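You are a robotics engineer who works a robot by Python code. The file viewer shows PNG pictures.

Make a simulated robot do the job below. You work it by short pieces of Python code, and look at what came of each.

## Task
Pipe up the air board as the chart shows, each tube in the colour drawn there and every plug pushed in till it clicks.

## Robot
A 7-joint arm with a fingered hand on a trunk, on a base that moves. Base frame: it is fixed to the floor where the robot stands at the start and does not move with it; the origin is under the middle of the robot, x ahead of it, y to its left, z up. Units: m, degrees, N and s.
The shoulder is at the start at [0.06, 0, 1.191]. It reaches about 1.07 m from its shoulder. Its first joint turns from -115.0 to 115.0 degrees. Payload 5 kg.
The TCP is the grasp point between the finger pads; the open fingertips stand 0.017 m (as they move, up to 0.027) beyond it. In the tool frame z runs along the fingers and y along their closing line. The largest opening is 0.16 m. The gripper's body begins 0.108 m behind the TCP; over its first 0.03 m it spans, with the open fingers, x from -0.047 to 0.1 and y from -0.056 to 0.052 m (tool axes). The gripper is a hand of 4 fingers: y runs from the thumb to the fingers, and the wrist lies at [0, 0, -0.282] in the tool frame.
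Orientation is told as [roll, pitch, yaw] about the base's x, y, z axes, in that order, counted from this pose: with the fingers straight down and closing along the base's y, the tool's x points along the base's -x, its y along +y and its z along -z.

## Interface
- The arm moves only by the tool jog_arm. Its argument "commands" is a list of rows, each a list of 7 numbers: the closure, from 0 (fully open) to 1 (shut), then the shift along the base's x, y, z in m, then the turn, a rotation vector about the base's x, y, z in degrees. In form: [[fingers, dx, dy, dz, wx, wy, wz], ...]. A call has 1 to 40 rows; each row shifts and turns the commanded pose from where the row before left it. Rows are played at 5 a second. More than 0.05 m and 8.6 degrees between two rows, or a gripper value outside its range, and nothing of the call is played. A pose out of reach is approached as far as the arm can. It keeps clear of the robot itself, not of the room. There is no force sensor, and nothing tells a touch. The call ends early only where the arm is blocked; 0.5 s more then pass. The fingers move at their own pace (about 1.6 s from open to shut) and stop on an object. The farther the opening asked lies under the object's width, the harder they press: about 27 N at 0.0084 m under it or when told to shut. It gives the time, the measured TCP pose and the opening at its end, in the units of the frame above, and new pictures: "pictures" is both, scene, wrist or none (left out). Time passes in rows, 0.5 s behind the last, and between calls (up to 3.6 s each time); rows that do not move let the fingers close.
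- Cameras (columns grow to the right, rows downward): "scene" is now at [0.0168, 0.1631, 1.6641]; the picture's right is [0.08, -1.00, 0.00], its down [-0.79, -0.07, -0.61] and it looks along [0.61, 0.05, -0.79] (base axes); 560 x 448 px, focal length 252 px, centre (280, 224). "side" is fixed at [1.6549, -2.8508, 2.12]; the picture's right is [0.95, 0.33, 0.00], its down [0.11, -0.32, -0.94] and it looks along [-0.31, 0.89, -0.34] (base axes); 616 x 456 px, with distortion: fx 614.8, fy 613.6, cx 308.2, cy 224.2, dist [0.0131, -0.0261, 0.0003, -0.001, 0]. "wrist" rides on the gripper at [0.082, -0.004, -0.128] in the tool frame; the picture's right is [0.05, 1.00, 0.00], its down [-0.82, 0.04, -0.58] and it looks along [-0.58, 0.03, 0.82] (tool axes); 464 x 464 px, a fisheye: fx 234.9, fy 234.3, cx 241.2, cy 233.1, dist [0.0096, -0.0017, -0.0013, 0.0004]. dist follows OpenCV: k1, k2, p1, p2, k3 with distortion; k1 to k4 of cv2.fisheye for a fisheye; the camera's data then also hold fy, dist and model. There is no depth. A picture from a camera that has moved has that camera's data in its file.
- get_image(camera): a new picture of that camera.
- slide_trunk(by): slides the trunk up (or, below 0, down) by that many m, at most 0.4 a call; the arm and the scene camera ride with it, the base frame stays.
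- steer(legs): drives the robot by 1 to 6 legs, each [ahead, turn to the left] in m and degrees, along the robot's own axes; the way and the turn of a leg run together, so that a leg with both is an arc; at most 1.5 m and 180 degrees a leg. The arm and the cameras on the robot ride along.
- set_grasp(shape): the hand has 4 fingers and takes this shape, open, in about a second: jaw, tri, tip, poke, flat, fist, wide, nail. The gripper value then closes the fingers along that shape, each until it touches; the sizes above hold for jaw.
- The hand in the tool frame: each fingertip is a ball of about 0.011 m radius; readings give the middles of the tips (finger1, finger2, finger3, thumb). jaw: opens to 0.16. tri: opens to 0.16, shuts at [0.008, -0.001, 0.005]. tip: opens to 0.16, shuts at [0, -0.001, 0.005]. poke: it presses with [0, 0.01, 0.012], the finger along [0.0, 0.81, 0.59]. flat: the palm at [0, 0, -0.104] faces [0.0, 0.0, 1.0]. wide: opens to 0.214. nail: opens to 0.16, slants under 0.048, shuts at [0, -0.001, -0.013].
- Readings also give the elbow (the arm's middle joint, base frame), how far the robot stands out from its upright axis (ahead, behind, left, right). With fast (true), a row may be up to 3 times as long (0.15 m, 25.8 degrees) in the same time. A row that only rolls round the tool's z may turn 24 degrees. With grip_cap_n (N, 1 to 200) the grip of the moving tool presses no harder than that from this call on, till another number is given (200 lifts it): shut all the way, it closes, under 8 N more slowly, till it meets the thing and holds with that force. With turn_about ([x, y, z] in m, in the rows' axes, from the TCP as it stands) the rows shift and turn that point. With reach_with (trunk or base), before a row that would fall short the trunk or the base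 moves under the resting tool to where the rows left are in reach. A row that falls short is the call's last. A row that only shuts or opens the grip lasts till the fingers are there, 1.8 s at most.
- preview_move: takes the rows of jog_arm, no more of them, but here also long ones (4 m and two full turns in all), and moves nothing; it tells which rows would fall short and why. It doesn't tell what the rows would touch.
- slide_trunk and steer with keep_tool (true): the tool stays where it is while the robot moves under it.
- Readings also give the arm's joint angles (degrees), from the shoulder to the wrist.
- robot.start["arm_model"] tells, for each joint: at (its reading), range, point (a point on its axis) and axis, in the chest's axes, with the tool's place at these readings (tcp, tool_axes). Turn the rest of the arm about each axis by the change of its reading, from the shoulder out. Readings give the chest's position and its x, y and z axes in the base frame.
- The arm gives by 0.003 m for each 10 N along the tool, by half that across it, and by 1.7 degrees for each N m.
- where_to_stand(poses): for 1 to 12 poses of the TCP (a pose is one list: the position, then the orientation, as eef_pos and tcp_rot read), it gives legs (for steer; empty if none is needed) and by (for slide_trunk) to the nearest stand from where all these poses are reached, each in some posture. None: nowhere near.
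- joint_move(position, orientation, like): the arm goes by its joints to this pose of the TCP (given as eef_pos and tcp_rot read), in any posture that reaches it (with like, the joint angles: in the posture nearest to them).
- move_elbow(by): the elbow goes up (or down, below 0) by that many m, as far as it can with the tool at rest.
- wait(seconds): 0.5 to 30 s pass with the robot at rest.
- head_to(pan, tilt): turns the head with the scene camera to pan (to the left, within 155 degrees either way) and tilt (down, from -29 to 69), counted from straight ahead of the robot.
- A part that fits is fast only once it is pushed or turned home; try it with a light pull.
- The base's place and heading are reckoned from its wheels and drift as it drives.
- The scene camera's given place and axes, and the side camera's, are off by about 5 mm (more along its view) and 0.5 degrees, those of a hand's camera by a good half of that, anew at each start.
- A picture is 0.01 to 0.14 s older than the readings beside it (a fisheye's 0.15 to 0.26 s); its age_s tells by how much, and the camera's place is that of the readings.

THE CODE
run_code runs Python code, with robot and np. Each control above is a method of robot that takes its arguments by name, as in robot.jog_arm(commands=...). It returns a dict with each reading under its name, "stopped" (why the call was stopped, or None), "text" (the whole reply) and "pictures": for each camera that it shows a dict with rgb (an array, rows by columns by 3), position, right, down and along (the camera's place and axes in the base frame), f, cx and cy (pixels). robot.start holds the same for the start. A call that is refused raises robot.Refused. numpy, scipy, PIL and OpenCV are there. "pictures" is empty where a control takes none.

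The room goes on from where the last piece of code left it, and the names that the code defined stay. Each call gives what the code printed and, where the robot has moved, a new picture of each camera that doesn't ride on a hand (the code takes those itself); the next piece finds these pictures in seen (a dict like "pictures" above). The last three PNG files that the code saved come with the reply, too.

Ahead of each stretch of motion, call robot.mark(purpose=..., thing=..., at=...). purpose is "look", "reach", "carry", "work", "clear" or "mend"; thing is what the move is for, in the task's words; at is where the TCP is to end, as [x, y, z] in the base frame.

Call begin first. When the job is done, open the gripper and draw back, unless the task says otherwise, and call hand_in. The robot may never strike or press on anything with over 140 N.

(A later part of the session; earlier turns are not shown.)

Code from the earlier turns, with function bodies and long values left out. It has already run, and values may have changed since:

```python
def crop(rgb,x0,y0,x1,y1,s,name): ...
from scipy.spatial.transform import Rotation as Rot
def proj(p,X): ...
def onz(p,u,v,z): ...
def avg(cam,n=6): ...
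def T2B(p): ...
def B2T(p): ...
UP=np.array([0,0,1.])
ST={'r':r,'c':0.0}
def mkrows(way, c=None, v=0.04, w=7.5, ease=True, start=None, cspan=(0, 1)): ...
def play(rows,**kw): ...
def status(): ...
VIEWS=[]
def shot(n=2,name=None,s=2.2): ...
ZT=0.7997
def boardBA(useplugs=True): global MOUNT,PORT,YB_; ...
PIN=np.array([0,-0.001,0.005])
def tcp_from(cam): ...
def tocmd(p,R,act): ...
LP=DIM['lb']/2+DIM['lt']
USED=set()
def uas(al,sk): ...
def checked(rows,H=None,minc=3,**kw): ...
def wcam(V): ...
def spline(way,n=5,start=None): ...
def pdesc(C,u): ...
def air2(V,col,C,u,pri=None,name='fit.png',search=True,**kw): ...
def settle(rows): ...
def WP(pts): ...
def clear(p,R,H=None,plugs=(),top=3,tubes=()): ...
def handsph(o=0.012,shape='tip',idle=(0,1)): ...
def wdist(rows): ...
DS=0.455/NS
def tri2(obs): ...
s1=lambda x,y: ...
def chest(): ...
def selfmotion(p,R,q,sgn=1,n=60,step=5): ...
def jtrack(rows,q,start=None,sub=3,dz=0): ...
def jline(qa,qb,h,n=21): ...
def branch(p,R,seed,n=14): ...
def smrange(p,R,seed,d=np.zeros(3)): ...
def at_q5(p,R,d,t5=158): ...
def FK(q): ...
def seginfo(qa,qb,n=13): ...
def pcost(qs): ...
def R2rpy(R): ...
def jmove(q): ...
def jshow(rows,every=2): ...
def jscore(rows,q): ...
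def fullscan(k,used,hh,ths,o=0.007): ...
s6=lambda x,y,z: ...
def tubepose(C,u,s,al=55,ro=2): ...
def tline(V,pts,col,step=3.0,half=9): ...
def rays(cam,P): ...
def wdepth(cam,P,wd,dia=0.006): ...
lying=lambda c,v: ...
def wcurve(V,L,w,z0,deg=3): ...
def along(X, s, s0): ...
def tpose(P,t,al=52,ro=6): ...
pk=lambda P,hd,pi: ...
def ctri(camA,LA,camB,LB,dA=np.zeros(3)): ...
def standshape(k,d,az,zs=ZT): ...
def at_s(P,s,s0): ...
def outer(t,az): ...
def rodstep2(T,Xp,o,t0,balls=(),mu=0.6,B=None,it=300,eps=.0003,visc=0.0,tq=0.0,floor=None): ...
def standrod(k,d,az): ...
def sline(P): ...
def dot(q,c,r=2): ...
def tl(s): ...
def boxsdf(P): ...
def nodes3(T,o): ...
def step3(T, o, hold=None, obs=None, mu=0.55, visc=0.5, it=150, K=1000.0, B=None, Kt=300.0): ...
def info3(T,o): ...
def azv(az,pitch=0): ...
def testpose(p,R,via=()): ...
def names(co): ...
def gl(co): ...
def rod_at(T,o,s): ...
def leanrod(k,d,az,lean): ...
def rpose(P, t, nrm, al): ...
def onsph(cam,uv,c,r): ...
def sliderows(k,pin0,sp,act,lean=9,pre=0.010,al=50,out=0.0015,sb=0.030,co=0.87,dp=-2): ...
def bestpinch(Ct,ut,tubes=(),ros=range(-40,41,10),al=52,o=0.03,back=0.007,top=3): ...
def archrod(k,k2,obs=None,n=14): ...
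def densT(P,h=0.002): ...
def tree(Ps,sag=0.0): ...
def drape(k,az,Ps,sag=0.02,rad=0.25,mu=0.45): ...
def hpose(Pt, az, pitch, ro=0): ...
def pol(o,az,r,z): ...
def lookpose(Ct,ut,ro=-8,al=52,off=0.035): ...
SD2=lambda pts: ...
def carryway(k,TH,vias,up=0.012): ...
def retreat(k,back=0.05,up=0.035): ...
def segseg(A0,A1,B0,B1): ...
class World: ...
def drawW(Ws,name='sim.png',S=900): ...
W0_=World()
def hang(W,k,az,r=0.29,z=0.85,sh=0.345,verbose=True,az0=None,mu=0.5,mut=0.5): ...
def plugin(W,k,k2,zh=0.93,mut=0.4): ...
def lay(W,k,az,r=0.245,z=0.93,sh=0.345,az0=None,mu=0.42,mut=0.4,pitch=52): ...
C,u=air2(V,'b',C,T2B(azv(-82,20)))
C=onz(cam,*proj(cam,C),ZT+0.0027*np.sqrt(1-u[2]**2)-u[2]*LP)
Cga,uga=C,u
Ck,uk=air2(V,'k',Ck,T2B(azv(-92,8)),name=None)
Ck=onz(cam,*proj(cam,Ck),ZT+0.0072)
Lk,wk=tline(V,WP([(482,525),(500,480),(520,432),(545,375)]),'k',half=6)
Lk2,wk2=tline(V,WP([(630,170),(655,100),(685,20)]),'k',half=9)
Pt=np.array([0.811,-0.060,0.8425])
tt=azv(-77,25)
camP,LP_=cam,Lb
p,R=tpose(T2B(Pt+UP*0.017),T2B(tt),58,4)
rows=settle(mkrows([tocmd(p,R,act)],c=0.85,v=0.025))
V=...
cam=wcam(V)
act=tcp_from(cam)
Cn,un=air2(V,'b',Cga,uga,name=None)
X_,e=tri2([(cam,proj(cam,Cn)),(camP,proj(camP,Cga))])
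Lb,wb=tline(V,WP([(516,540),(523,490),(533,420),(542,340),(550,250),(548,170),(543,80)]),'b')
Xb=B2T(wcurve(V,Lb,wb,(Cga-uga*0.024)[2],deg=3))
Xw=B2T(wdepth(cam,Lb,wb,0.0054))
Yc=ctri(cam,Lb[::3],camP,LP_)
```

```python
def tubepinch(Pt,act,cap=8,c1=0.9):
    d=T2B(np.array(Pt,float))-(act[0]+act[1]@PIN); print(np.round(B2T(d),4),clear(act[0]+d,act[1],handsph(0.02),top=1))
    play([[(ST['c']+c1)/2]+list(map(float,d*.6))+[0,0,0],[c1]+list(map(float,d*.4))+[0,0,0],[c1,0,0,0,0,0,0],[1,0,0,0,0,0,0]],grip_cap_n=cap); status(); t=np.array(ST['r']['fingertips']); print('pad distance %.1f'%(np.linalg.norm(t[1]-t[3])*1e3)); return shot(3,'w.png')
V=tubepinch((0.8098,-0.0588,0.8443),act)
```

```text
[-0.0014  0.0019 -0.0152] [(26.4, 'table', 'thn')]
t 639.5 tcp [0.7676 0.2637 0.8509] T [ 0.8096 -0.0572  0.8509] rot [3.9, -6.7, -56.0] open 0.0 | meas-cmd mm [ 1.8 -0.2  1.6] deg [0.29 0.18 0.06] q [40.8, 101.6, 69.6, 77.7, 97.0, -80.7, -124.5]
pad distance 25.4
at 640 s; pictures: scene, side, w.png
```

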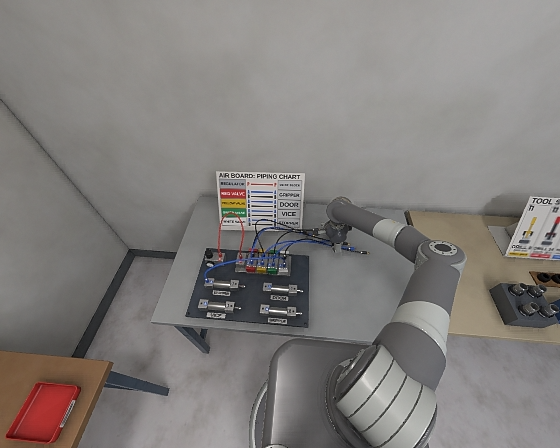

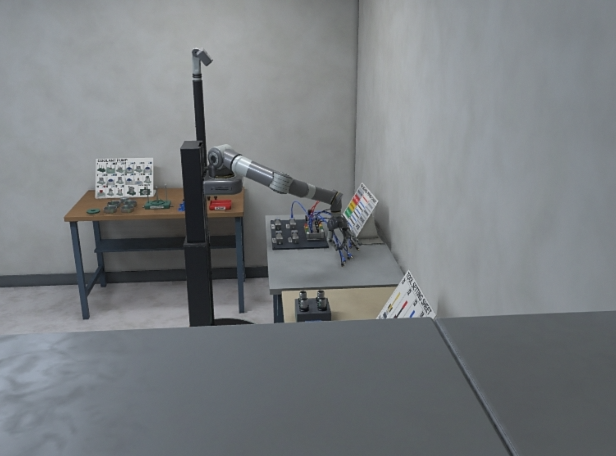

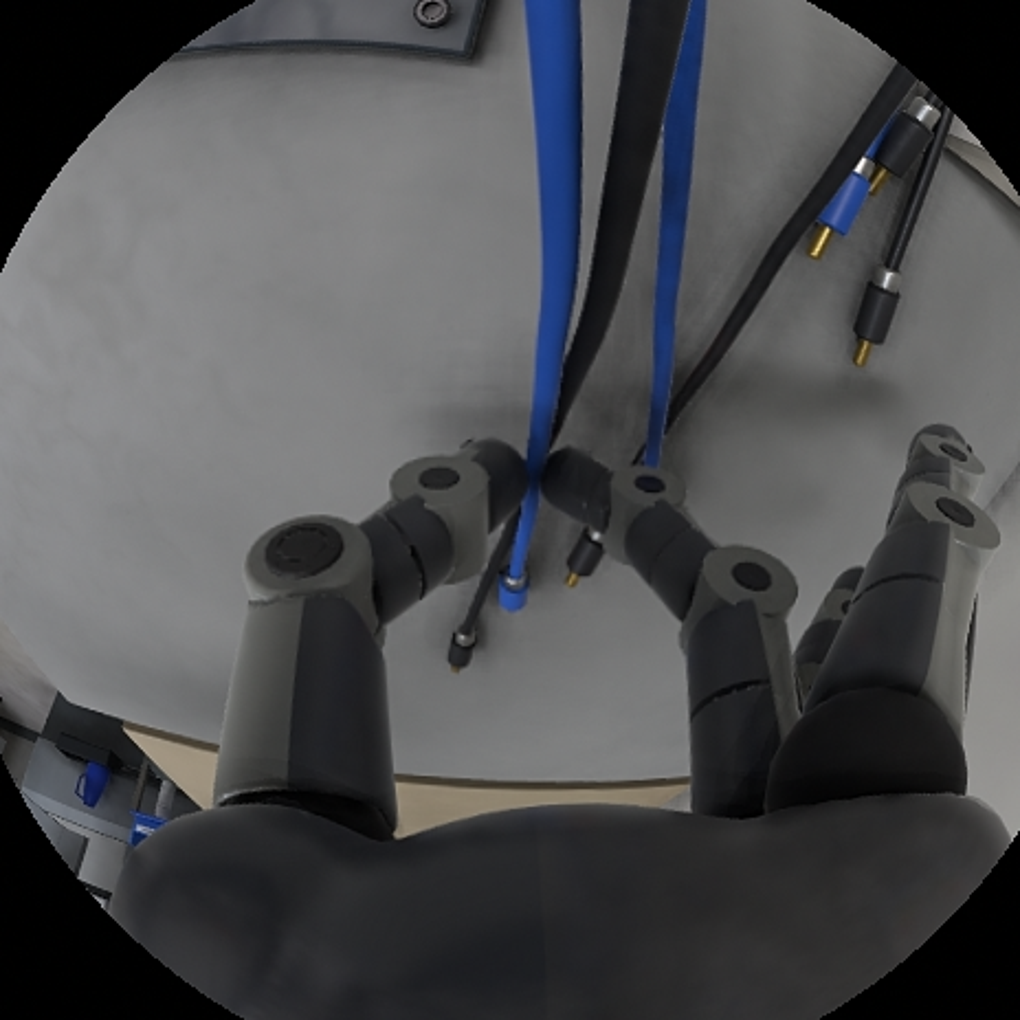

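```python
def swingway(o,pts,al):
    # pts: (az,r,z,tube pitch,[heading az],[roll]); the tube is held at angle al to the tool
    way=[]
    for v in pts:
        hd=v[4] if len(v)>4 else v[0]; way.append(hpose(pol(o,*v[:3]),hd,v[3]+al,v[5] if len(v)>5 else 0))
    return way
def simrows(W,k,rows,sh,al,kk=0.15,every=2,start=None,show=True,mut=0.5,dz=0):
    W=W.copy(); p,R=start or ST['cmd']; ut=uas(al,0); prev=(B2T(p+R@PIN),B2T(R@ut)); tr=jtrack(rows,ST['r']['joint angles'],start=start)
    for i,row in enumerate(rows):
        p=p+row[1:4]; R=Rot.from_rotvec(np.radians(row[4:7])).as_matrix()@R; nx=(B2T(p+R@PIN),B2T(R@ut)); W.move(k,sh,[prev,nx],kk=kk,visc=1.0,h=0.014,it=70,mut=mut); prev=nx; X=W.X(k)
        if show and (i%every==0 or i==len(rows)-1):
            own=[('own',T2B(densT(X[:max(2,int((sh-0.05)/DS))],0.005)))]
            print(i,np.round(nx[0],3),'tip',np.round(X[-1],3),np.round(tr[i][0]).astype(int).tolist(),'el %.2f'%tr[i][2][2],clear(p,R,handsph(0.004),top=1,plugs=USED,tubes=own+W.tubes(skip=(k,))))
    return W
def initrod(W,k,P,t,sh,n=12):
    W=W.copy(); o=B2T(PORT[k]+UP*0.029); dv=P-o; T=standrod(k,0.40,np.degrees(np.arctan2(dv[1],dv[0])))[1]
    for i in range(n): T=step3(T,o,hold=(sh,P,t),visc=0.5)
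    W.add(k,T,(sh,P,t,0.3)); return W
o=B2T(PORT['GA']+UP*0.029); sh=0.375; al=58; Q0=B2T(ST['cmd'][0]+ST['cmd'][1]@PIN); Wg=initrod(W0_,'GA',Q0,azv(-77,25),sh)
way=swingway(o,[(-66,0.305,0.93,27,-78),(-88,0.30,1.0,28,-92),(-122,0.295,1.0,26,-122),(-152,0.29,0.955,28),(-170,0.288,0.885,38),(-173,0.292,0.828,48)],al)
rows=settle(mkrows(spline(way),v=0.04,w=7.5)); print(len(rows),wdist(rows),jscore(rows,ST['r']['joint angles'])); Wg2=simrows(Wg,'GA',rows,sh,al)
Wg2.hold['GA']=None; Wg2.relax(visc=6.0); print(info3(Wg2.T['GA'],o),bestpinch(Wg2.X('GA')[-2],Wg2.T['GA'][-1],top=2,o=0.024),np.round(rod_at(Wg2.T['GA'],o,sh)[0],3)); drawW([Wg2])
```

```text
21 (0.31, 14, 0.653) q6 75 err 0.000 q1max 63 q5max 115 elz 1.27-1.47
0 [ 0.807 -0.057  0.864] tip [ 0.838 -0.159  0.801] [41, 100, 70, 79, 100, -83, -124] el 1.29 [(36.6, 'own', 'cam')]
2 [ 0.79  -0.062  0.939] tip [ 0.812 -0.15   0.855] [44, 93, 73, 84, 111, -90, -123] el 1.34 [(54.1, 'own', 'thk1')]
4 [ 0.73  -0.076  0.984] tip [ 0.744 -0.168  0.903] [52, 87, 73, 99, 115, -91, -111] el 1.39 [(57.2, 'own', 'thk1')]
6 [ 0.655 -0.081  1.005] tip [ 0.653 -0.175  0.926] [60, 81, 72, 114, 115, -88, -95] el 1.42 [(59.0, 'own', 'thk1')]
8 [ 0.579 -0.064  1.008] tip [ 0.556 -0.157  0.931] [63, 76, 70, 126, 113, -84, -75] el 1.45 [(59.2, 'own', 'thk1')]
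10 [ 0.511 -0.029  0.999] tip [ 0.464 -0.114  0.923] [60, 73, 67, 136, 110, -80, -51] el 1.47 [(58.9, 'own', 'thk1')]
12 [0.454 0.022 0.981] tip [ 0.388 -0.048  0.905] [53, 74, 63, 142, 105, -77, -25] el 1.47 [(57.1, 'own', 'f1k2')]
14 [0.415 0.082 0.955] tip [0.336 0.033 0.875] [43, 78, 59, 145, 96, -75, 5] el 1.43 [(54.2, 'own', 'f1k2')]
16 [0.394 0.145 0.914] tip [0.311 0.118 0.828] [30, 86, 54, 144, 83, -79, 37] el 1.38 [(52.6, 'own', 'f1k2')]
18 [0.384 0.179 0.847] tip [0.309 0.168 0.75 ] [20, 99, 44, 140, 64, -92, 65] el 1.29 [(25.7, 'grBh', 'f10')]
20 [0.382 0.183 0.828] tip [0.314 0.175 0.726] [18, 102, 41, 138, 59, -96, 70] el 1.26 [(15.6, 'plate', 'f10')]
plug [0.361 0.179 0.715] span 0.324 pitch 65 az -179 top [0.604 0.197 0.959] [((21.4, 'table', 'thn'), 20, 0.49), ((16.8, 'table', 'thk1'), 30, 0.518)] [0.406 0.18  0.803]
at 640 s; pictures: sim.png
```

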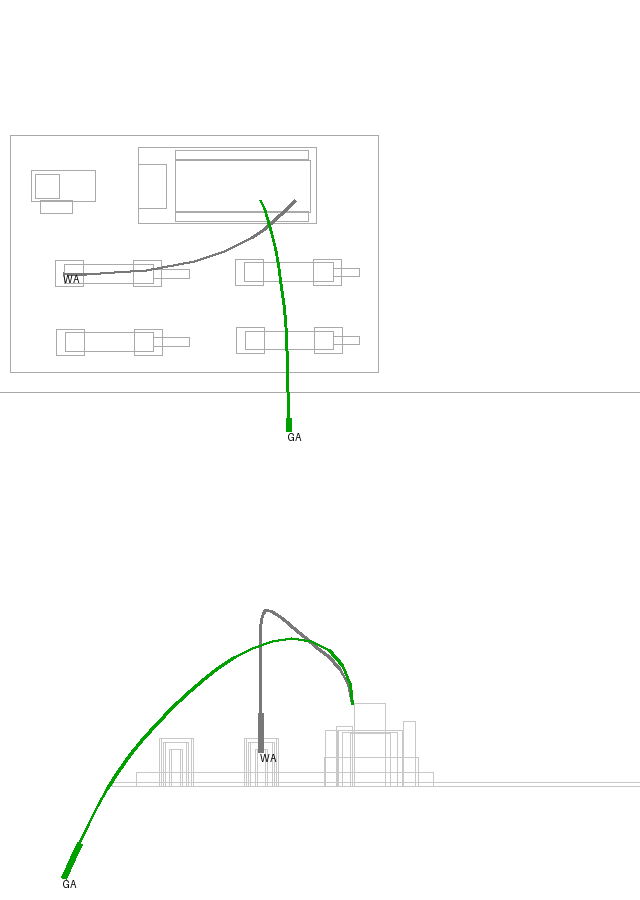

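```python
way=swingway(o,[(-66,0.305,0.93,27,-78),(-88,0.30,0.99,26,-92),(-122,0.29,0.985,22,-122),(-152,0.28,0.935,21),(-170,0.285,0.875,34),(-173,0.292,0.826,47)],al)
rows=settle(mkrows(spline(way),v=0.04,w=7.5)); print(wdist(rows),jscore(rows,ST['r']['joint angles']))
if checked(rows,H=handsph(0.004),plugs=USED):
    robot.mark(purpose='carry',thing='blue tube (GREEN VALVE A): hang its plug over the table edge, off the black tube',at=[float(x) for x in way[-1][0]]); play(rows[:3]); V=shot(1,'w.png'); t=np.array(ST['r']['fingertips']); print('pad distance %.1f'%(np.linalg.norm(t[1]-t[3])*1e3))
```

```text
(0.347, 17, 0.653) q6 72 err 0.000 q1max 59 q5max 114 elz 1.28-1.47
rows 21 clear ((13.2, 'plate', 'f10'), 19) every row is in reach
pad distance 26.3
at 641 s; pictures: scene, side, w.png
```

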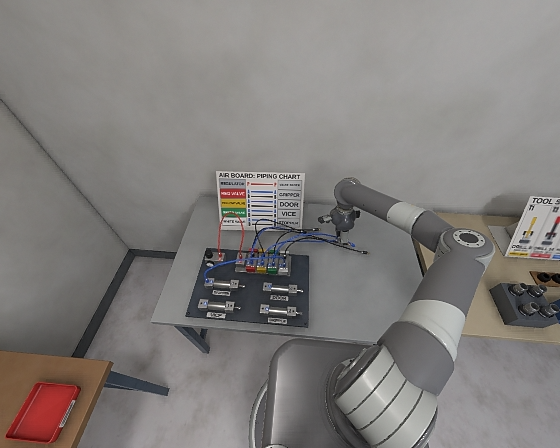

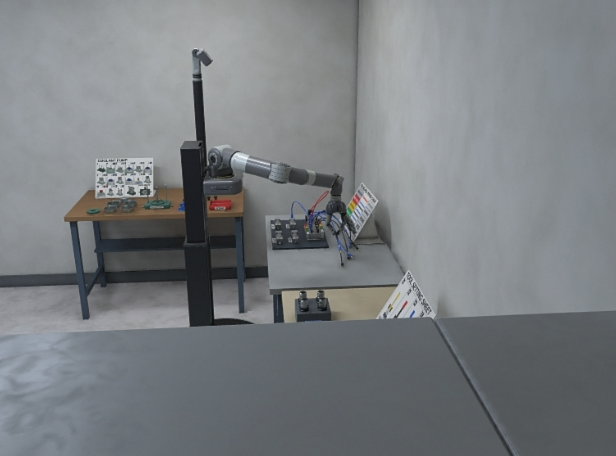

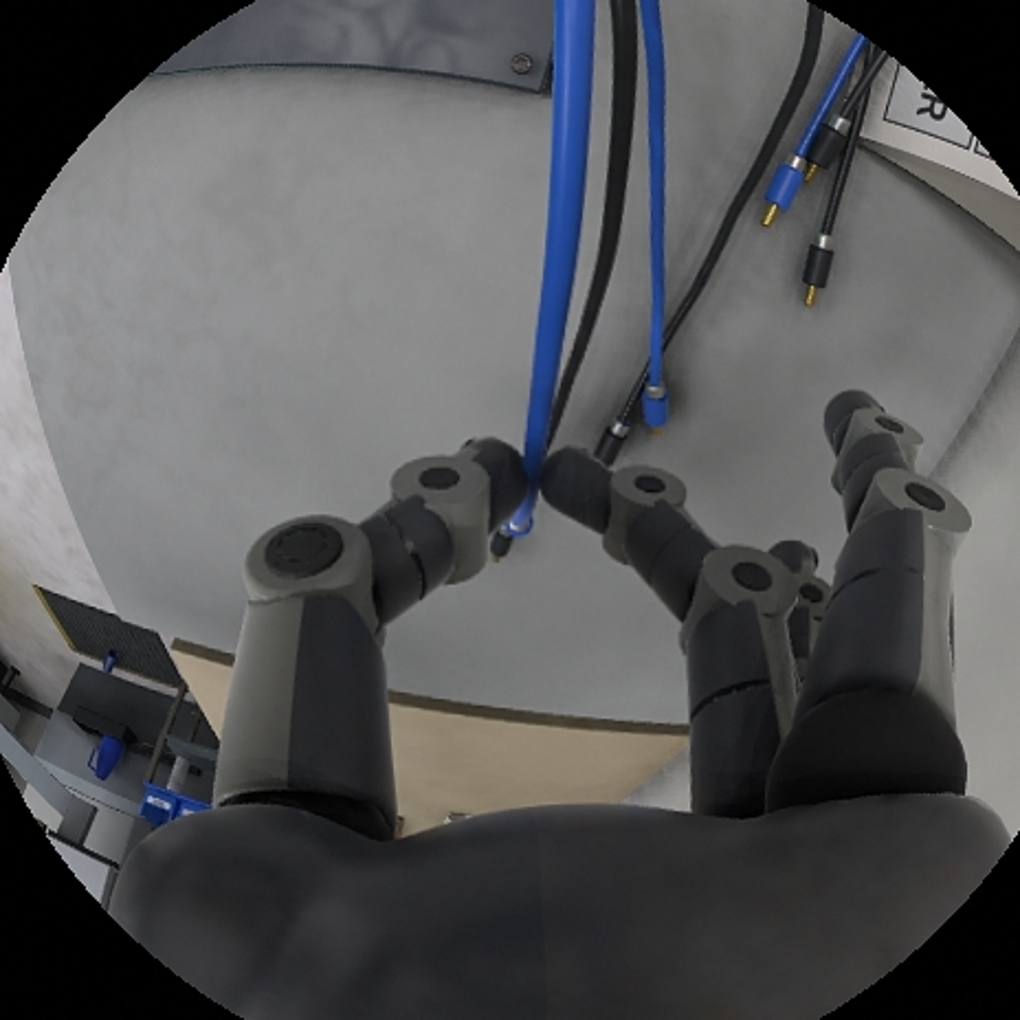

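```python
play(rows[3:]); status(); V=shot(2,'w.png'); sd=avg('side',3); crop(sd['rgb'],230,170,380,300,7,'sd.png')
```

```text
t 644.9 tcp [0.2801 0.3159 0.8322] T [0.3813 0.1813 0.8322] rot [-0.2, 14.9, -150.2] open 0.0 | meas-cmd mm [0.6 0.3 1.4] deg [ 0.12  0.18 -0.15] q [16.3, 99.8, 40.9, 137.9, 59.7, -92.8, 69.8]
at 645 s; pictures: scene, side, w.png, sd.png
```

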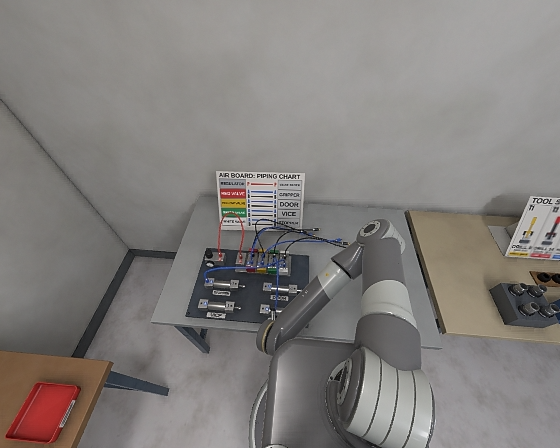

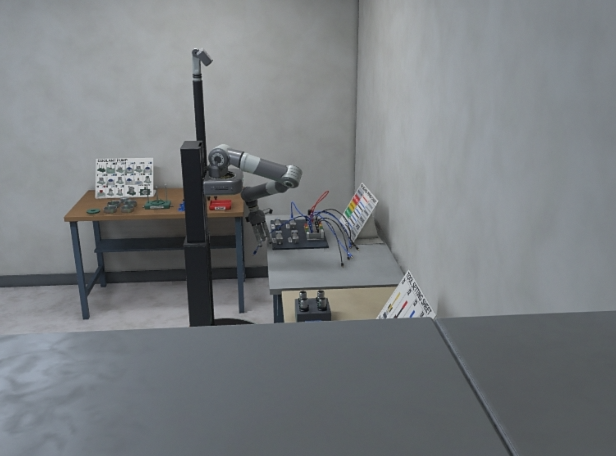

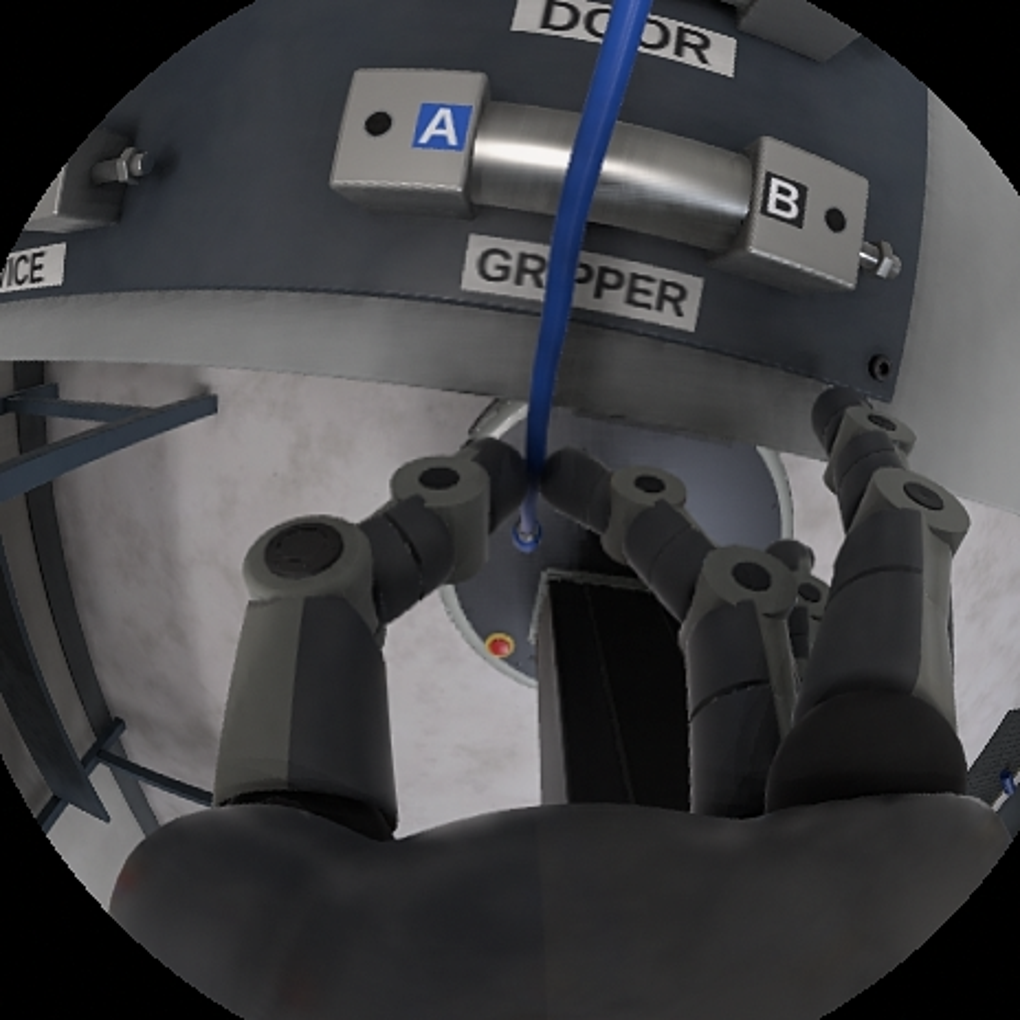

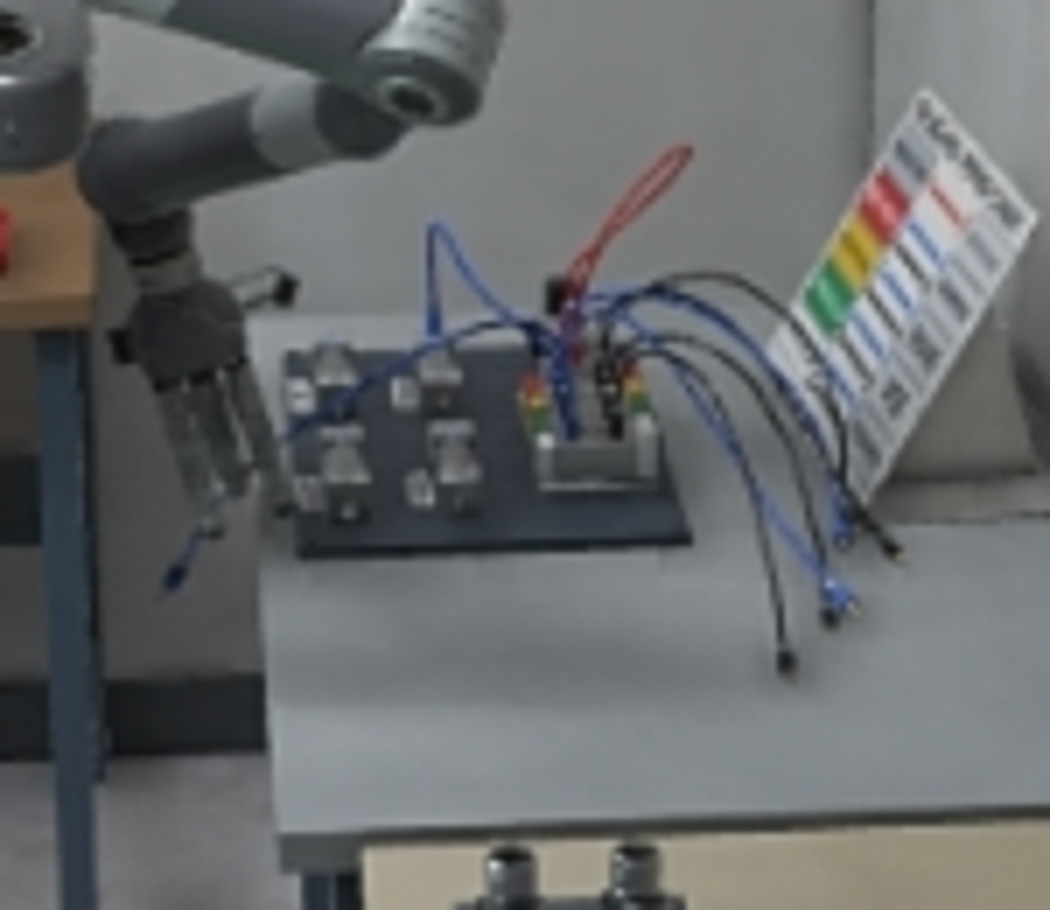

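```python
def release_go(way,c=0.84,v=0.045,**kw):
    p0,Ra=ST['cmd']; rows=[[0.88,0,0,0.002,0,0,0]]; st=(p0+rows[0][1:4],Ra); c0=ST['c']; ST['c']=0.88
    rows+=settle(mkrows(spline(way,start=st),c=c,v=v,w=8,start=st,cspan=(0,.2))); ST['c']=c0; return rows
way=[hpose((0.392,0.172,0.875),-170,96),hpose((0.45,0.075,0.915),-150,82),hpose((0.60,-0.04,0.925),-118,82),hpose((0.75,-0.09,0.90),-94,82),hpose((0.812,-0.10,0.862),-87,80,4)]
rows=release_go(way); print(wdist(rows),jscore(rows,ST['r']['joint angles']))
if checked(rows[1:],plugs=USED,tubes=[('GA',Wg2.tubes()[1][1])],minc=-5):
    robot.mark(purpose='reach',thing='black tube (WHITE VALVE B to STOPPER B)',at=[float(x) for x in way[-1][0]-UP*0.04]); play(rows); status(); V=shot(4,'w.png'); sd=avg('side',3); crop(sd['rgb'],230,170,380,300,7,'sd.png')
```

```text
(0.336, 2, 0.661) q6 68 err 0.000 q1max 49 q5max 111 elz 1.28-1.45
rows 16 clear ((23.0, 'grBh', 'f10'), 0) every row is in reach
t 648.8 tcp [0.7885 0.2251 0.8673] T [ 0.8138 -0.1009  0.8673] rot [3.2, -10.0, -66.3] open 0.0252 | meas-cmd mm [ 1.7 -1.2  0.3] deg [-0.22  0.32  0.13] q [38.7, 93.5, 61.7, 75.9, 104.5, -77.4, -117.1]
at 649 s; pictures: scene, side, w.png, sd.png
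```

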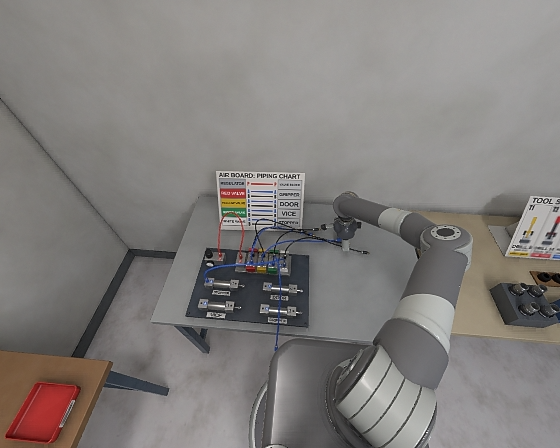

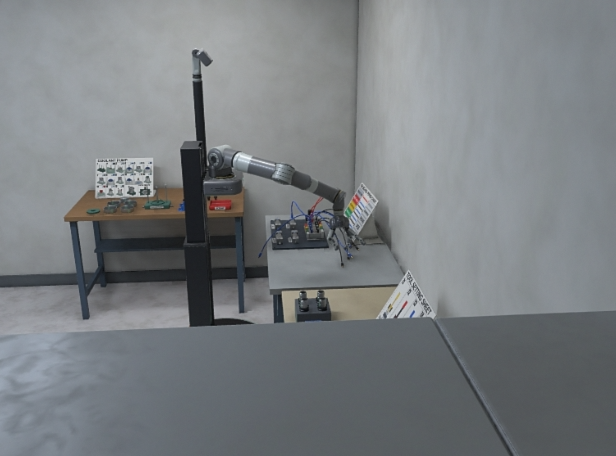

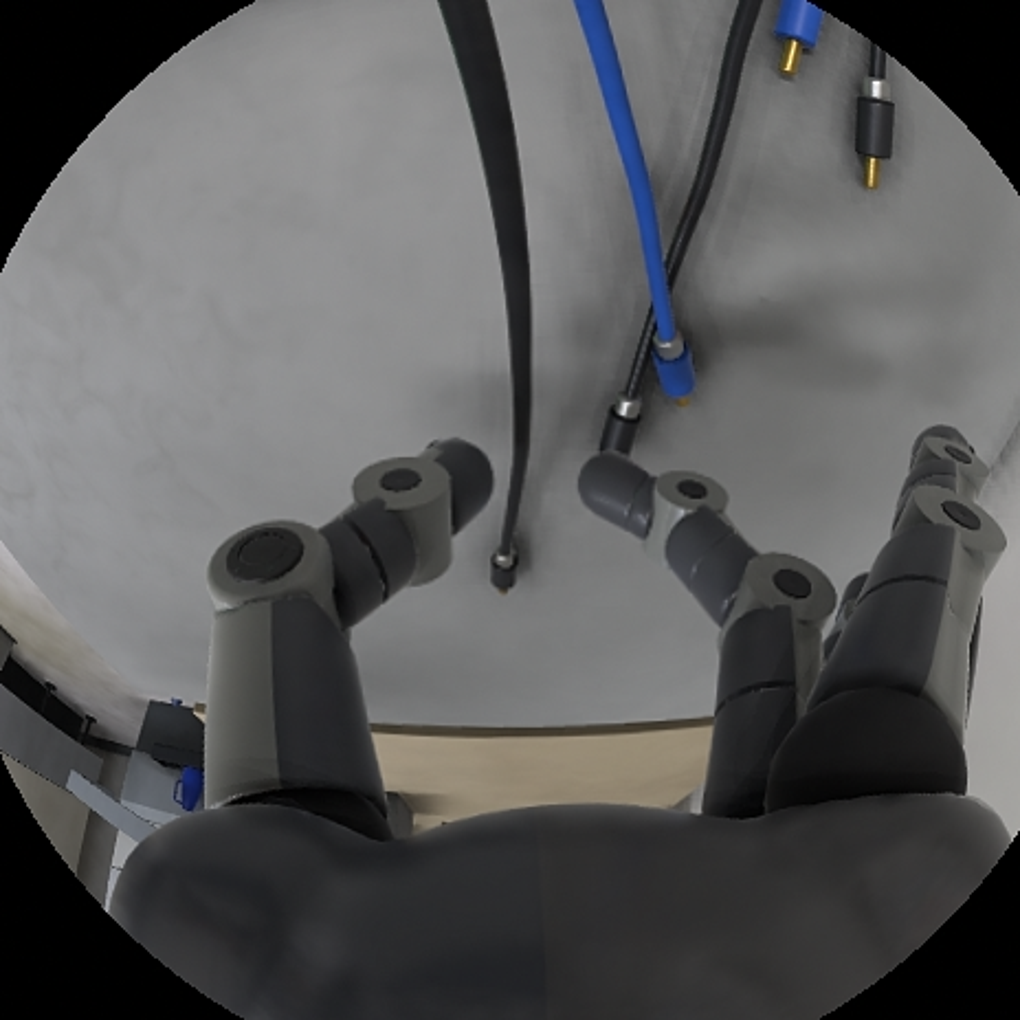

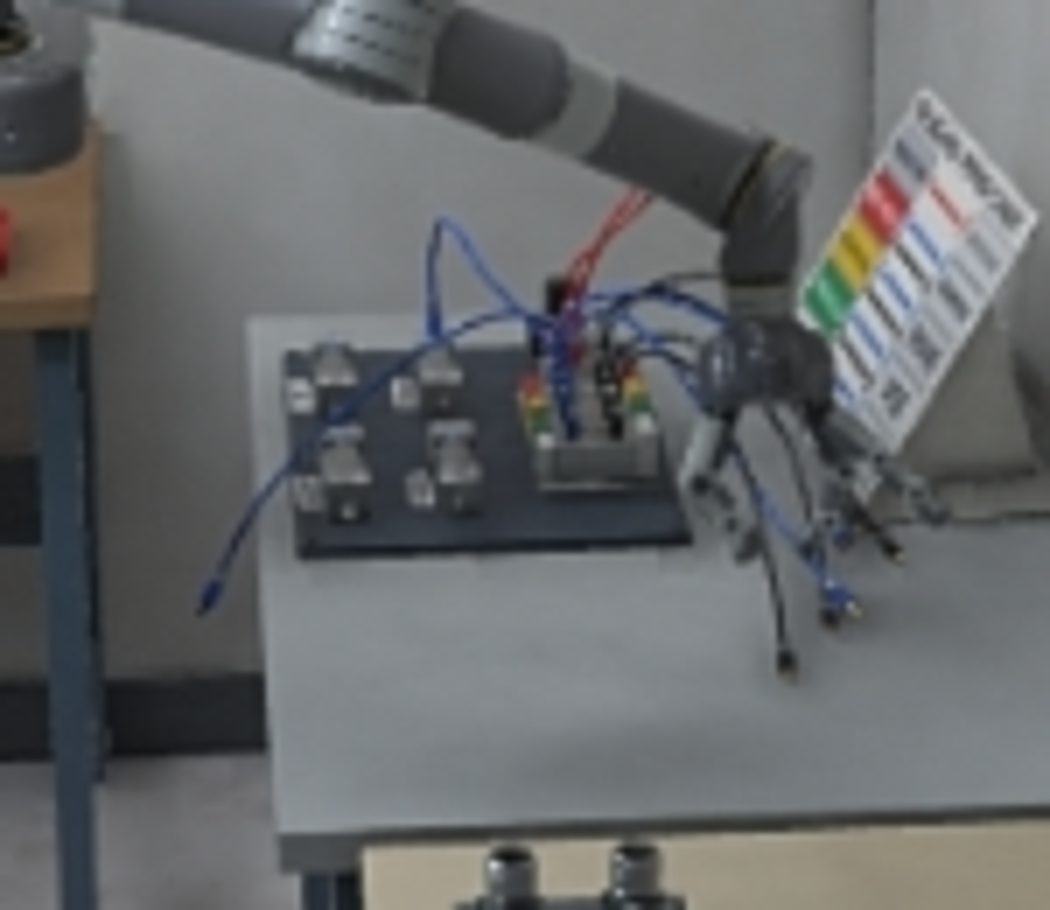

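```python
def onfloor2(cam,C,u):
    s=max(-u[2],0); z=max(0.0027*np.sqrt(1-s*s)+s*LP,0.0068*np.sqrt(1-s*s)+s*0.0108); return onz(cam,*proj(cam,C),ZT+z)
cam=wcam(V); act=tcp_from(cam)
C=onz(cam,*WP([(503,574)])[0],ZT+0.009); C,u=air2(V,'k',C,T2B(azv(-88,10))); C=onfloor2(cam,C,u); print('WB',pdesc(C,u))
Lb,wb=tline(V,WP([(507,545),(514,500),(521,440),(521,370),(515,280),(503,180),(485,90)]),'k'); Xb=B2T(wcurve(V,Lb,wb,(C-u*0.024)[2],deg=2)); Xw=B2T(wdepth(cam,Lb,wb,0.0054))
for a_,b_ in list(zip(Xb[::3],Xw[::3]))[:14]: print(np.round(a_,4),np.round(b_,4))
```

```text
air: T [ 0.8082 -0.2093  0.8099] head 293.5 pitch 8.6 score 56 rms 0.49 n 94 [1.8 3.7 3.1 0.5 0.9]
air2: T [ 0.8082 -0.2087  0.8103] head 293.1 pitch 9.8 cost 253 n 401 dist 0.2707
WB T [ 0.8083 -0.2114  0.8082] head 293.1 pitch 9.8
dia 5.05
[ 0.8082 -0.1864  0.8124] [ 0.8105 -0.2354  0.7696]
[ 0.8093 -0.1677  0.817 ] [ 0.8099 -0.1774  0.8078]
[ 0.81   -0.1502  0.8221] [ 0.8112 -0.1675  0.8046]
[ 0.8102 -0.1338  0.8276] [ 0.8119 -0.1546  0.8048]
[ 0.8106 -0.1188  0.8335] [ 0.8104 -0.1168  0.8358]
[ 0.8103 -0.1048  0.8395] [ 0.8097 -0.0993  0.8465]
[ 0.8093 -0.0921  0.8457] [ 0.8096 -0.0944  0.8424]
[ 0.8086 -0.0804  0.8518] [ 0.809  -0.0847  0.8454]
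[ 0.8078 -0.0699  0.8579] [ 0.8087 -0.0778  0.845 ]
[ 0.8066 -0.0604  0.8639] [ 0.8071 -0.0646  0.8563]
[ 0.8059 -0.0518  0.8696] [ 0.8066 -0.0575  0.8585]
[ 0.8051 -0.0442  0.875 ] [ 0.8056 -0.0478  0.8672]
[ 0.8043 -0.0374  0.8801] [ 0.8047 -0.0409  0.8718]
[ 0.8035 -0.0314  0.8847] [ 0.804  -0.0353  0.8741]
at 649 s; pictures: fit.png
```

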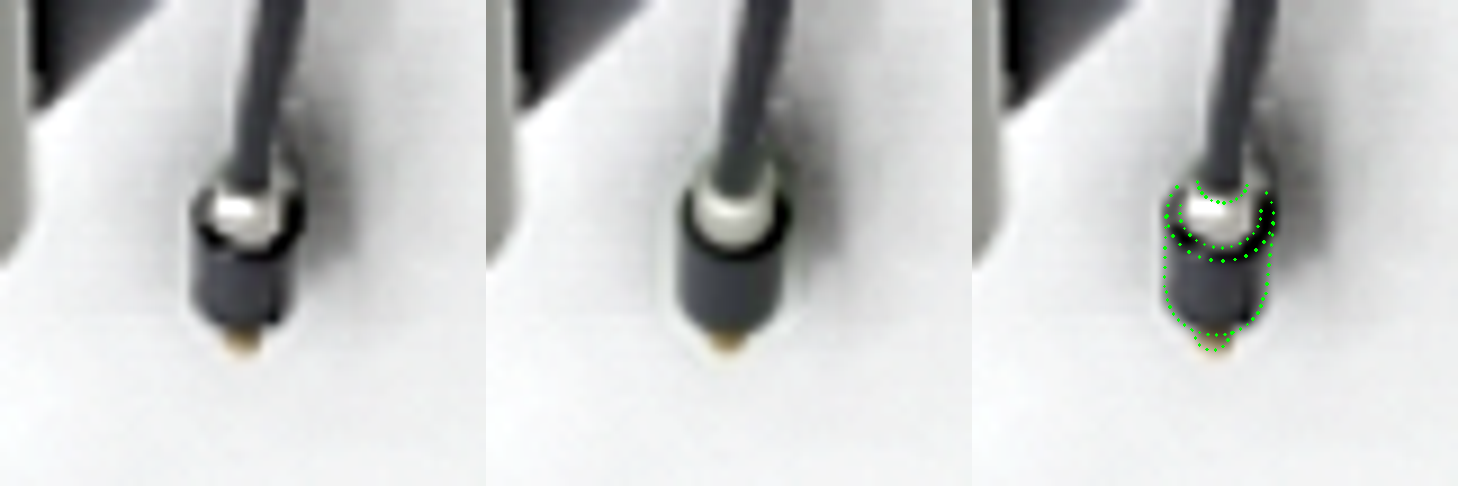

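```python
Vq=VIEWS[-3]; cq=wcam(Vq); print(B2T(cq['position']),B2T(cam['position']))
Lq,wq=tline(Vq,WP([(553,430),(572,370),(595,290),(613,190),(622,90),(622,20)]),'k',half=7); Yc=ctri(cam,Lb[12:60:3],cq,Lq); print(np.round(np.c_[B2T(Yc[:,:3]),Yc[:,3]],4))
X_,e=tri2([(cam,proj(cam,C)),(cq,WP([(500,545)])[0])]); print(B2T(X_),e)
```

```text
[0.7676 0.028  1.0658] [0.7993 0.0035 0.9781]
[[ 0.807  -0.08    0.8794  3.4586]
 [ 0.8088 -0.0904  0.858   0.503 ]
 [ 0.8087 -0.0857  0.8545  0.002 ]
 [ 0.8084 -0.0787  0.8544  0.0004]
 [ 0.8078 -0.0704  0.8571  0.0036]
 [ 0.8068 -0.0622  0.8607  0.    ]
 [ 0.8062 -0.0543  0.8648  0.0036]
 [ 0.8053 -0.0458  0.8716  0.0061]
 [ 0.8046 -0.0396  0.8748  0.0031]
 [ 0.8038 -0.0339  0.8779  0.0077]
 [ 0.8032 -0.0285  0.8813  0.0014]
 [ 0.8024 -0.0234  0.885   0.0045]
 [ 0.8018 -0.0189  0.8879  0.0048]
 [ 0.801  -0.0146  0.8916  0.0056]
 [ 0.8003 -0.0107  0.8948  0.0052]
 [ 0.7997 -0.0072  0.8975  0.0105]]
[ 0.8095 -0.2266  0.7966] [[0.4, 0.2], [-0.3, -0.2]]
at 649 s; pictures: none, as the robot has not moved
```

```python
def tubepinch(Pt,act,cap=8,c1=0.9,R=None):
    R=act[1] if R is None else R; p=T2B(np.array(Pt,float))-R@PIN; print(np.round(B2T(p-act[0]),4),clear(p,R,handsph(0.02),top=1))
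    way=[tocmd(p+UP*0.014,R,act)] if np.linalg.norm(p-act[0])>0.022 else []
    rows=mkrows(way+[tocmd(p,R,act)],c=c1,v=0.016,w=6,cspan=(.5,1)); play(rows+[[c1,0,0,0,0,0,0],[1,0,0,0,0,0,0]],grip_cap_n=cap); status(); t=np.array(ST['r']['fingertips']); print('pad distance %.1f'%(np.linalg.norm(t[1]-t[3])*1e3)); return shot(2,'w.png')
Cwb=C; V=tubepinch((0.8103,-0.124,0.8305),act,c1=0.89)
```

```text
[-0.0034 -0.0233 -0.0319] [(12.8, 'table', 'thn')]
t 651.1 tcp [0.7939 0.2039 0.835 ] T [ 0.8105 -0.1225  0.835 ] rot [3.7, -10.0, -66.5] open 0.0 | meas-cmd mm [ 1.1  0.4 -0.1] deg [-0.03 -0.13  0.02] q [40.3, 97.0, 61.0, 73.3, 100.7, -74.5, -120.0]
pad distance 27.6
at 651 s; pictures: scene, side, w.png
```

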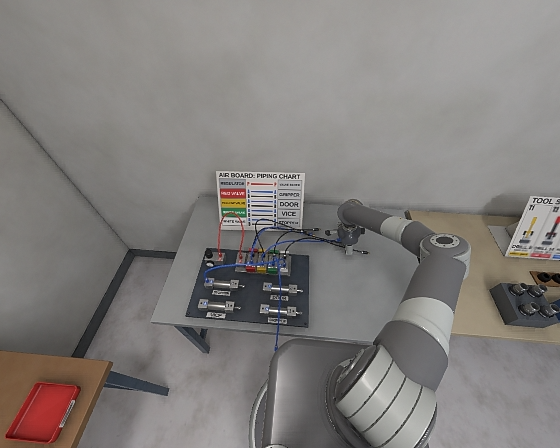

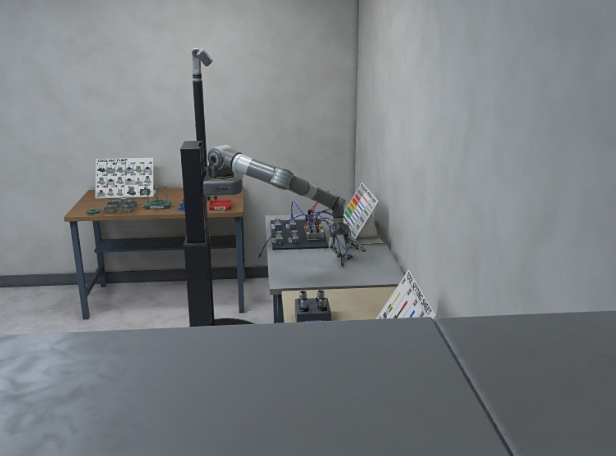

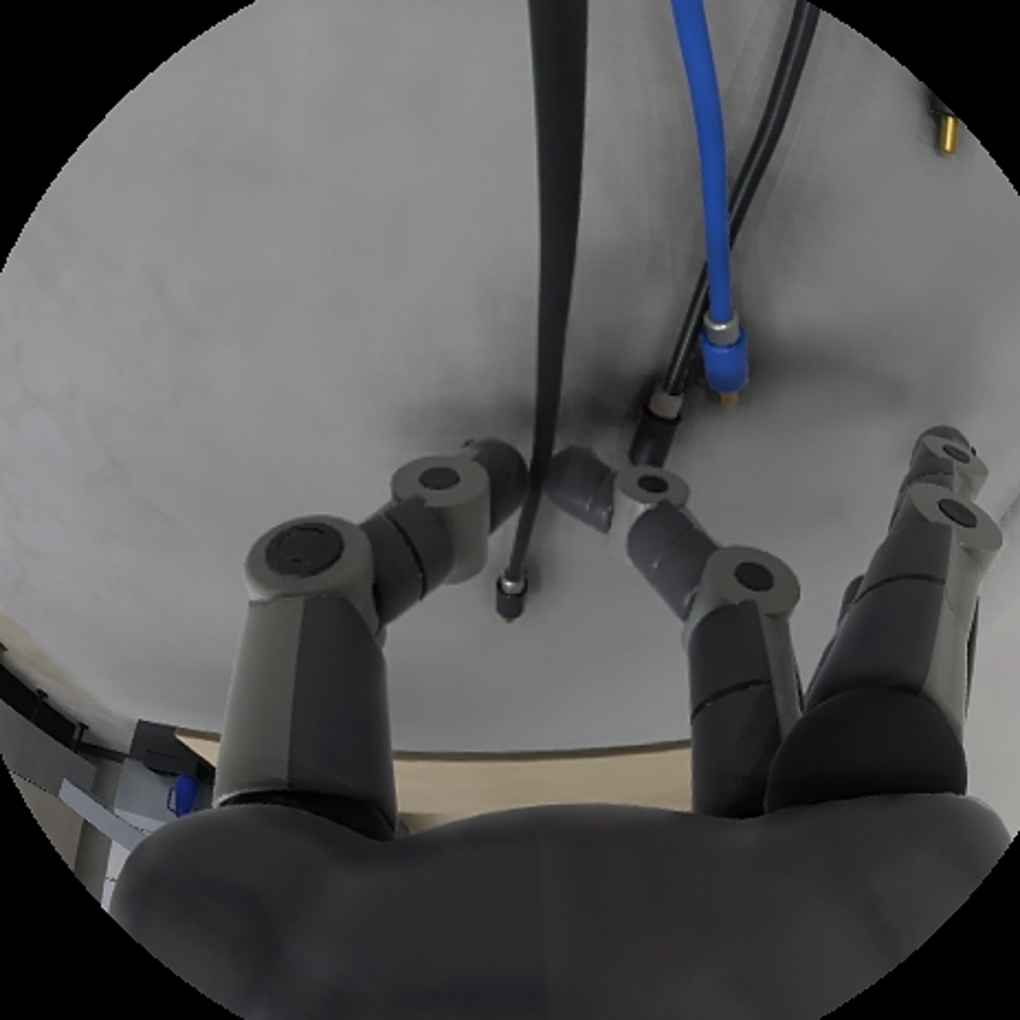

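```python
o=B2T(PORT['WB']+UP*0.029); sh=0.382; al=60; Q0=B2T(ST['cmd'][0]+ST['cmd'][1]@PIN); Wb=initrod(Wg2,'WB',Q0,azv(-89,20),sh)
way=swingway(o,[(-76,0.305,0.92,22,-90),(-105,0.30,0.975,22,-108),(-140,0.295,0.985,18),(-172,0.295,0.975,18),(-195,0.31,0.925,28),(-202,0.335,0.835,42)],al)
rows=settle(mkrows(spline(way),v=0.04,w=7.5)); print(len(rows),wdist(rows),jscore(rows,ST['r']['joint angles'])); Wb2=simrows(Wb,'WB',rows,sh,al)
Wb2.hold['WB']=None; Wb2.relax(visc=6.0); print(info3(Wb2.T['WB'],o),bestpinch(Wb2.X('WB')[-2],Wb2.T['WB'][-1],top=2,o=0.024,tubes=Wb2.tubes(skip=('WB',))),np.round(rod_at(Wb2.T['WB'],o,sh)[0],3),np.round(Wb2.X('GA')[-2],3)); drawW([Wb2])
```

```text
24 (0.354, 14, 0.665) q6 53 err 0.000 q1max 59 q5max 117 elz 1.32-1.52
0 [ 0.806 -0.124  0.849] tip [ 0.819 -0.229  0.801] [41, 95, 62, 76, 103, -76, -119] el 1.32 [(28.6, 'own', 'cam')]
2 [ 0.781 -0.126  0.922] tip [ 0.784 -0.215  0.847] [46, 88, 64, 84, 112, -83, -117] el 1.37 [(47.7, 'own', 'cam')]
4 [ 0.716 -0.129  0.961] tip [ 0.711 -0.219  0.888] [53, 81, 64, 99, 115, -82, -106] el 1.42 [(57.8, 'own', 'cam')]
6 [ 0.64  -0.121  0.974] tip [ 0.62  -0.211  0.903] [58, 75, 63, 113, 114, -79, -89] el 1.46 [(60.0, 'own', 'f1k2')]
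8 [ 0.568 -0.093  0.981] tip [ 0.528 -0.178  0.912] [59, 69, 61, 125, 113, -76, -69] el 1.49 [(59.4, 'own', 'f1k2')]
10 [ 0.507 -0.045  0.984] tip [ 0.447 -0.119  0.918] [54, 66, 59, 133, 114, -73, -47] el 1.51 [(58.1, 'own', 'f1k2')]
12 [0.46  0.015 0.985] tip [ 0.382 -0.043  0.921] [46, 65, 58, 137, 117, -69, -25] el 1.52 [(54.9, 'own', 'cam')]
14 [0.429 0.082 0.981] tip [0.339 0.047 0.917] [36, 65, 58, 138, 117, -63, -4] el 1.51 [(52.6, 'own', 'cam')]
16 [0.415 0.154 0.97 ] tip [0.321 0.142 0.904] [25, 66, 56, 137, 112, -57, 19] el 1.51 [(52.0, 'own', 'cam')]
18 [0.412 0.224 0.945] tip [0.321 0.234 0.873] [11, 68, 53, 134, 102, -53, 48] el 1.49 [(55.7, 'own', 'cam')]
20 [0.407 0.275 0.889] tip [0.327 0.298 0.807] [-6, 74, 47, 128, 89, -59, 79] el 1.45 [(40.6, 'GA', 'f10')]
22 [0.4   0.296 0.835] tip [0.331 0.323 0.75 ] [-18, 81, 42, 121, 84, -66, 95] el 1.40 [(18.6, 'table', 'thn')]
23 [0.4   0.296 0.835] tip [0.332 0.323 0.748] [-18, 81, 42, 121, 84, -66, 95] el 1.40 [(18.6, 'table', 'thn')]
plug [0.365 0.305 0.749] span 0.386 pitch 51 az 157 top [0.632 0.196 0.949] [((8.5, 'table', 'thk2'), 0, 0.499), ((5.8, 'GA', 'f1n'), -10, 0.473)] [0.42  0.281 0.818] [0.346 0.175 0.692]
at 651 s; pictures: sim.png
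```

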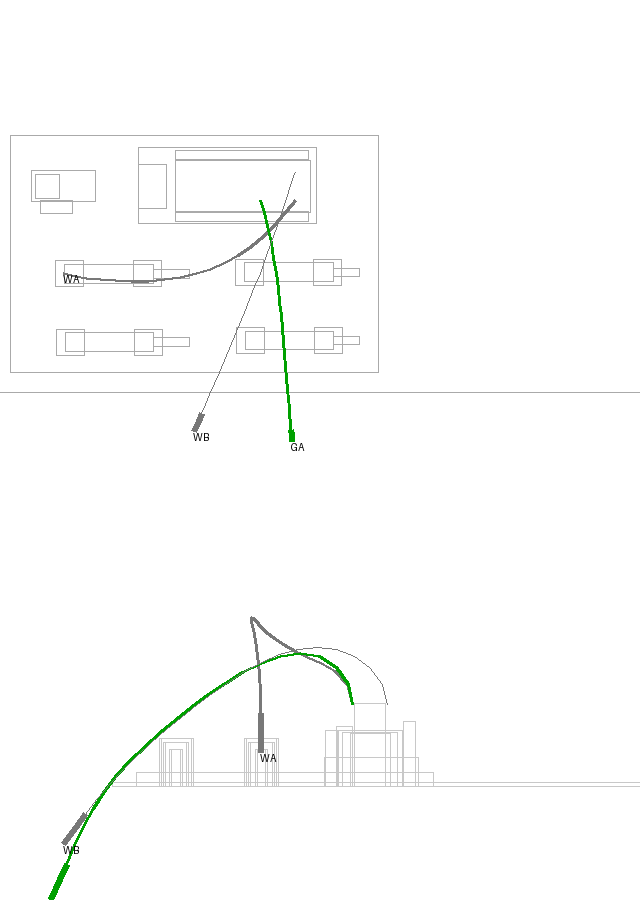

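```python
way=swingway(o,[(-76,0.305,0.92,22,-90),(-105,0.30,0.97,22,-108),(-140,0.297,0.975,19),(-172,0.298,0.965,20),(-194,0.315,0.915,30),(-201,0.340,0.828,42)],al)
rows=settle(mkrows(spline(way),v=0.04,w=7.5)); print(wdist(rows),jscore(rows,ST['r']['joint angles']))
if checked(rows,H=handsph(0.004),plugs=USED):
    robot.mark(purpose='carry',thing='black tube (WHITE VALVE B): hang its plug over the table edge for a grip on the plug',at=[float(x) for x in way[-1][0]]); play(rows); status(); V=shot(2,'w.png'); sd=avg('side',3); crop(sd['rgb'],230,170,380,300,7,'sd.png')
```

```text
(0.347, 14, 0.665) q6 58 err 0.000 q1max 59 q5max 115 elz 1.32-1.51
rows 24 clear ((13.6, 'table', 'thn'), 22) every row is in reach
t 656.4 tcp [0.248  0.4223 0.8348] T [0.3933 0.2918 0.8348] rot [0.1, 12.1, -178.3] open 0.0 | meas-cmd mm [1.6 1.  1.9] deg [-0.09 -0.1  -0.32] q [-14.7, 85.1, 44.2, 121.1, 83.0, -71.5, 95.6]
at 657 s; pictures: scene, side, w.png, sd.png
```

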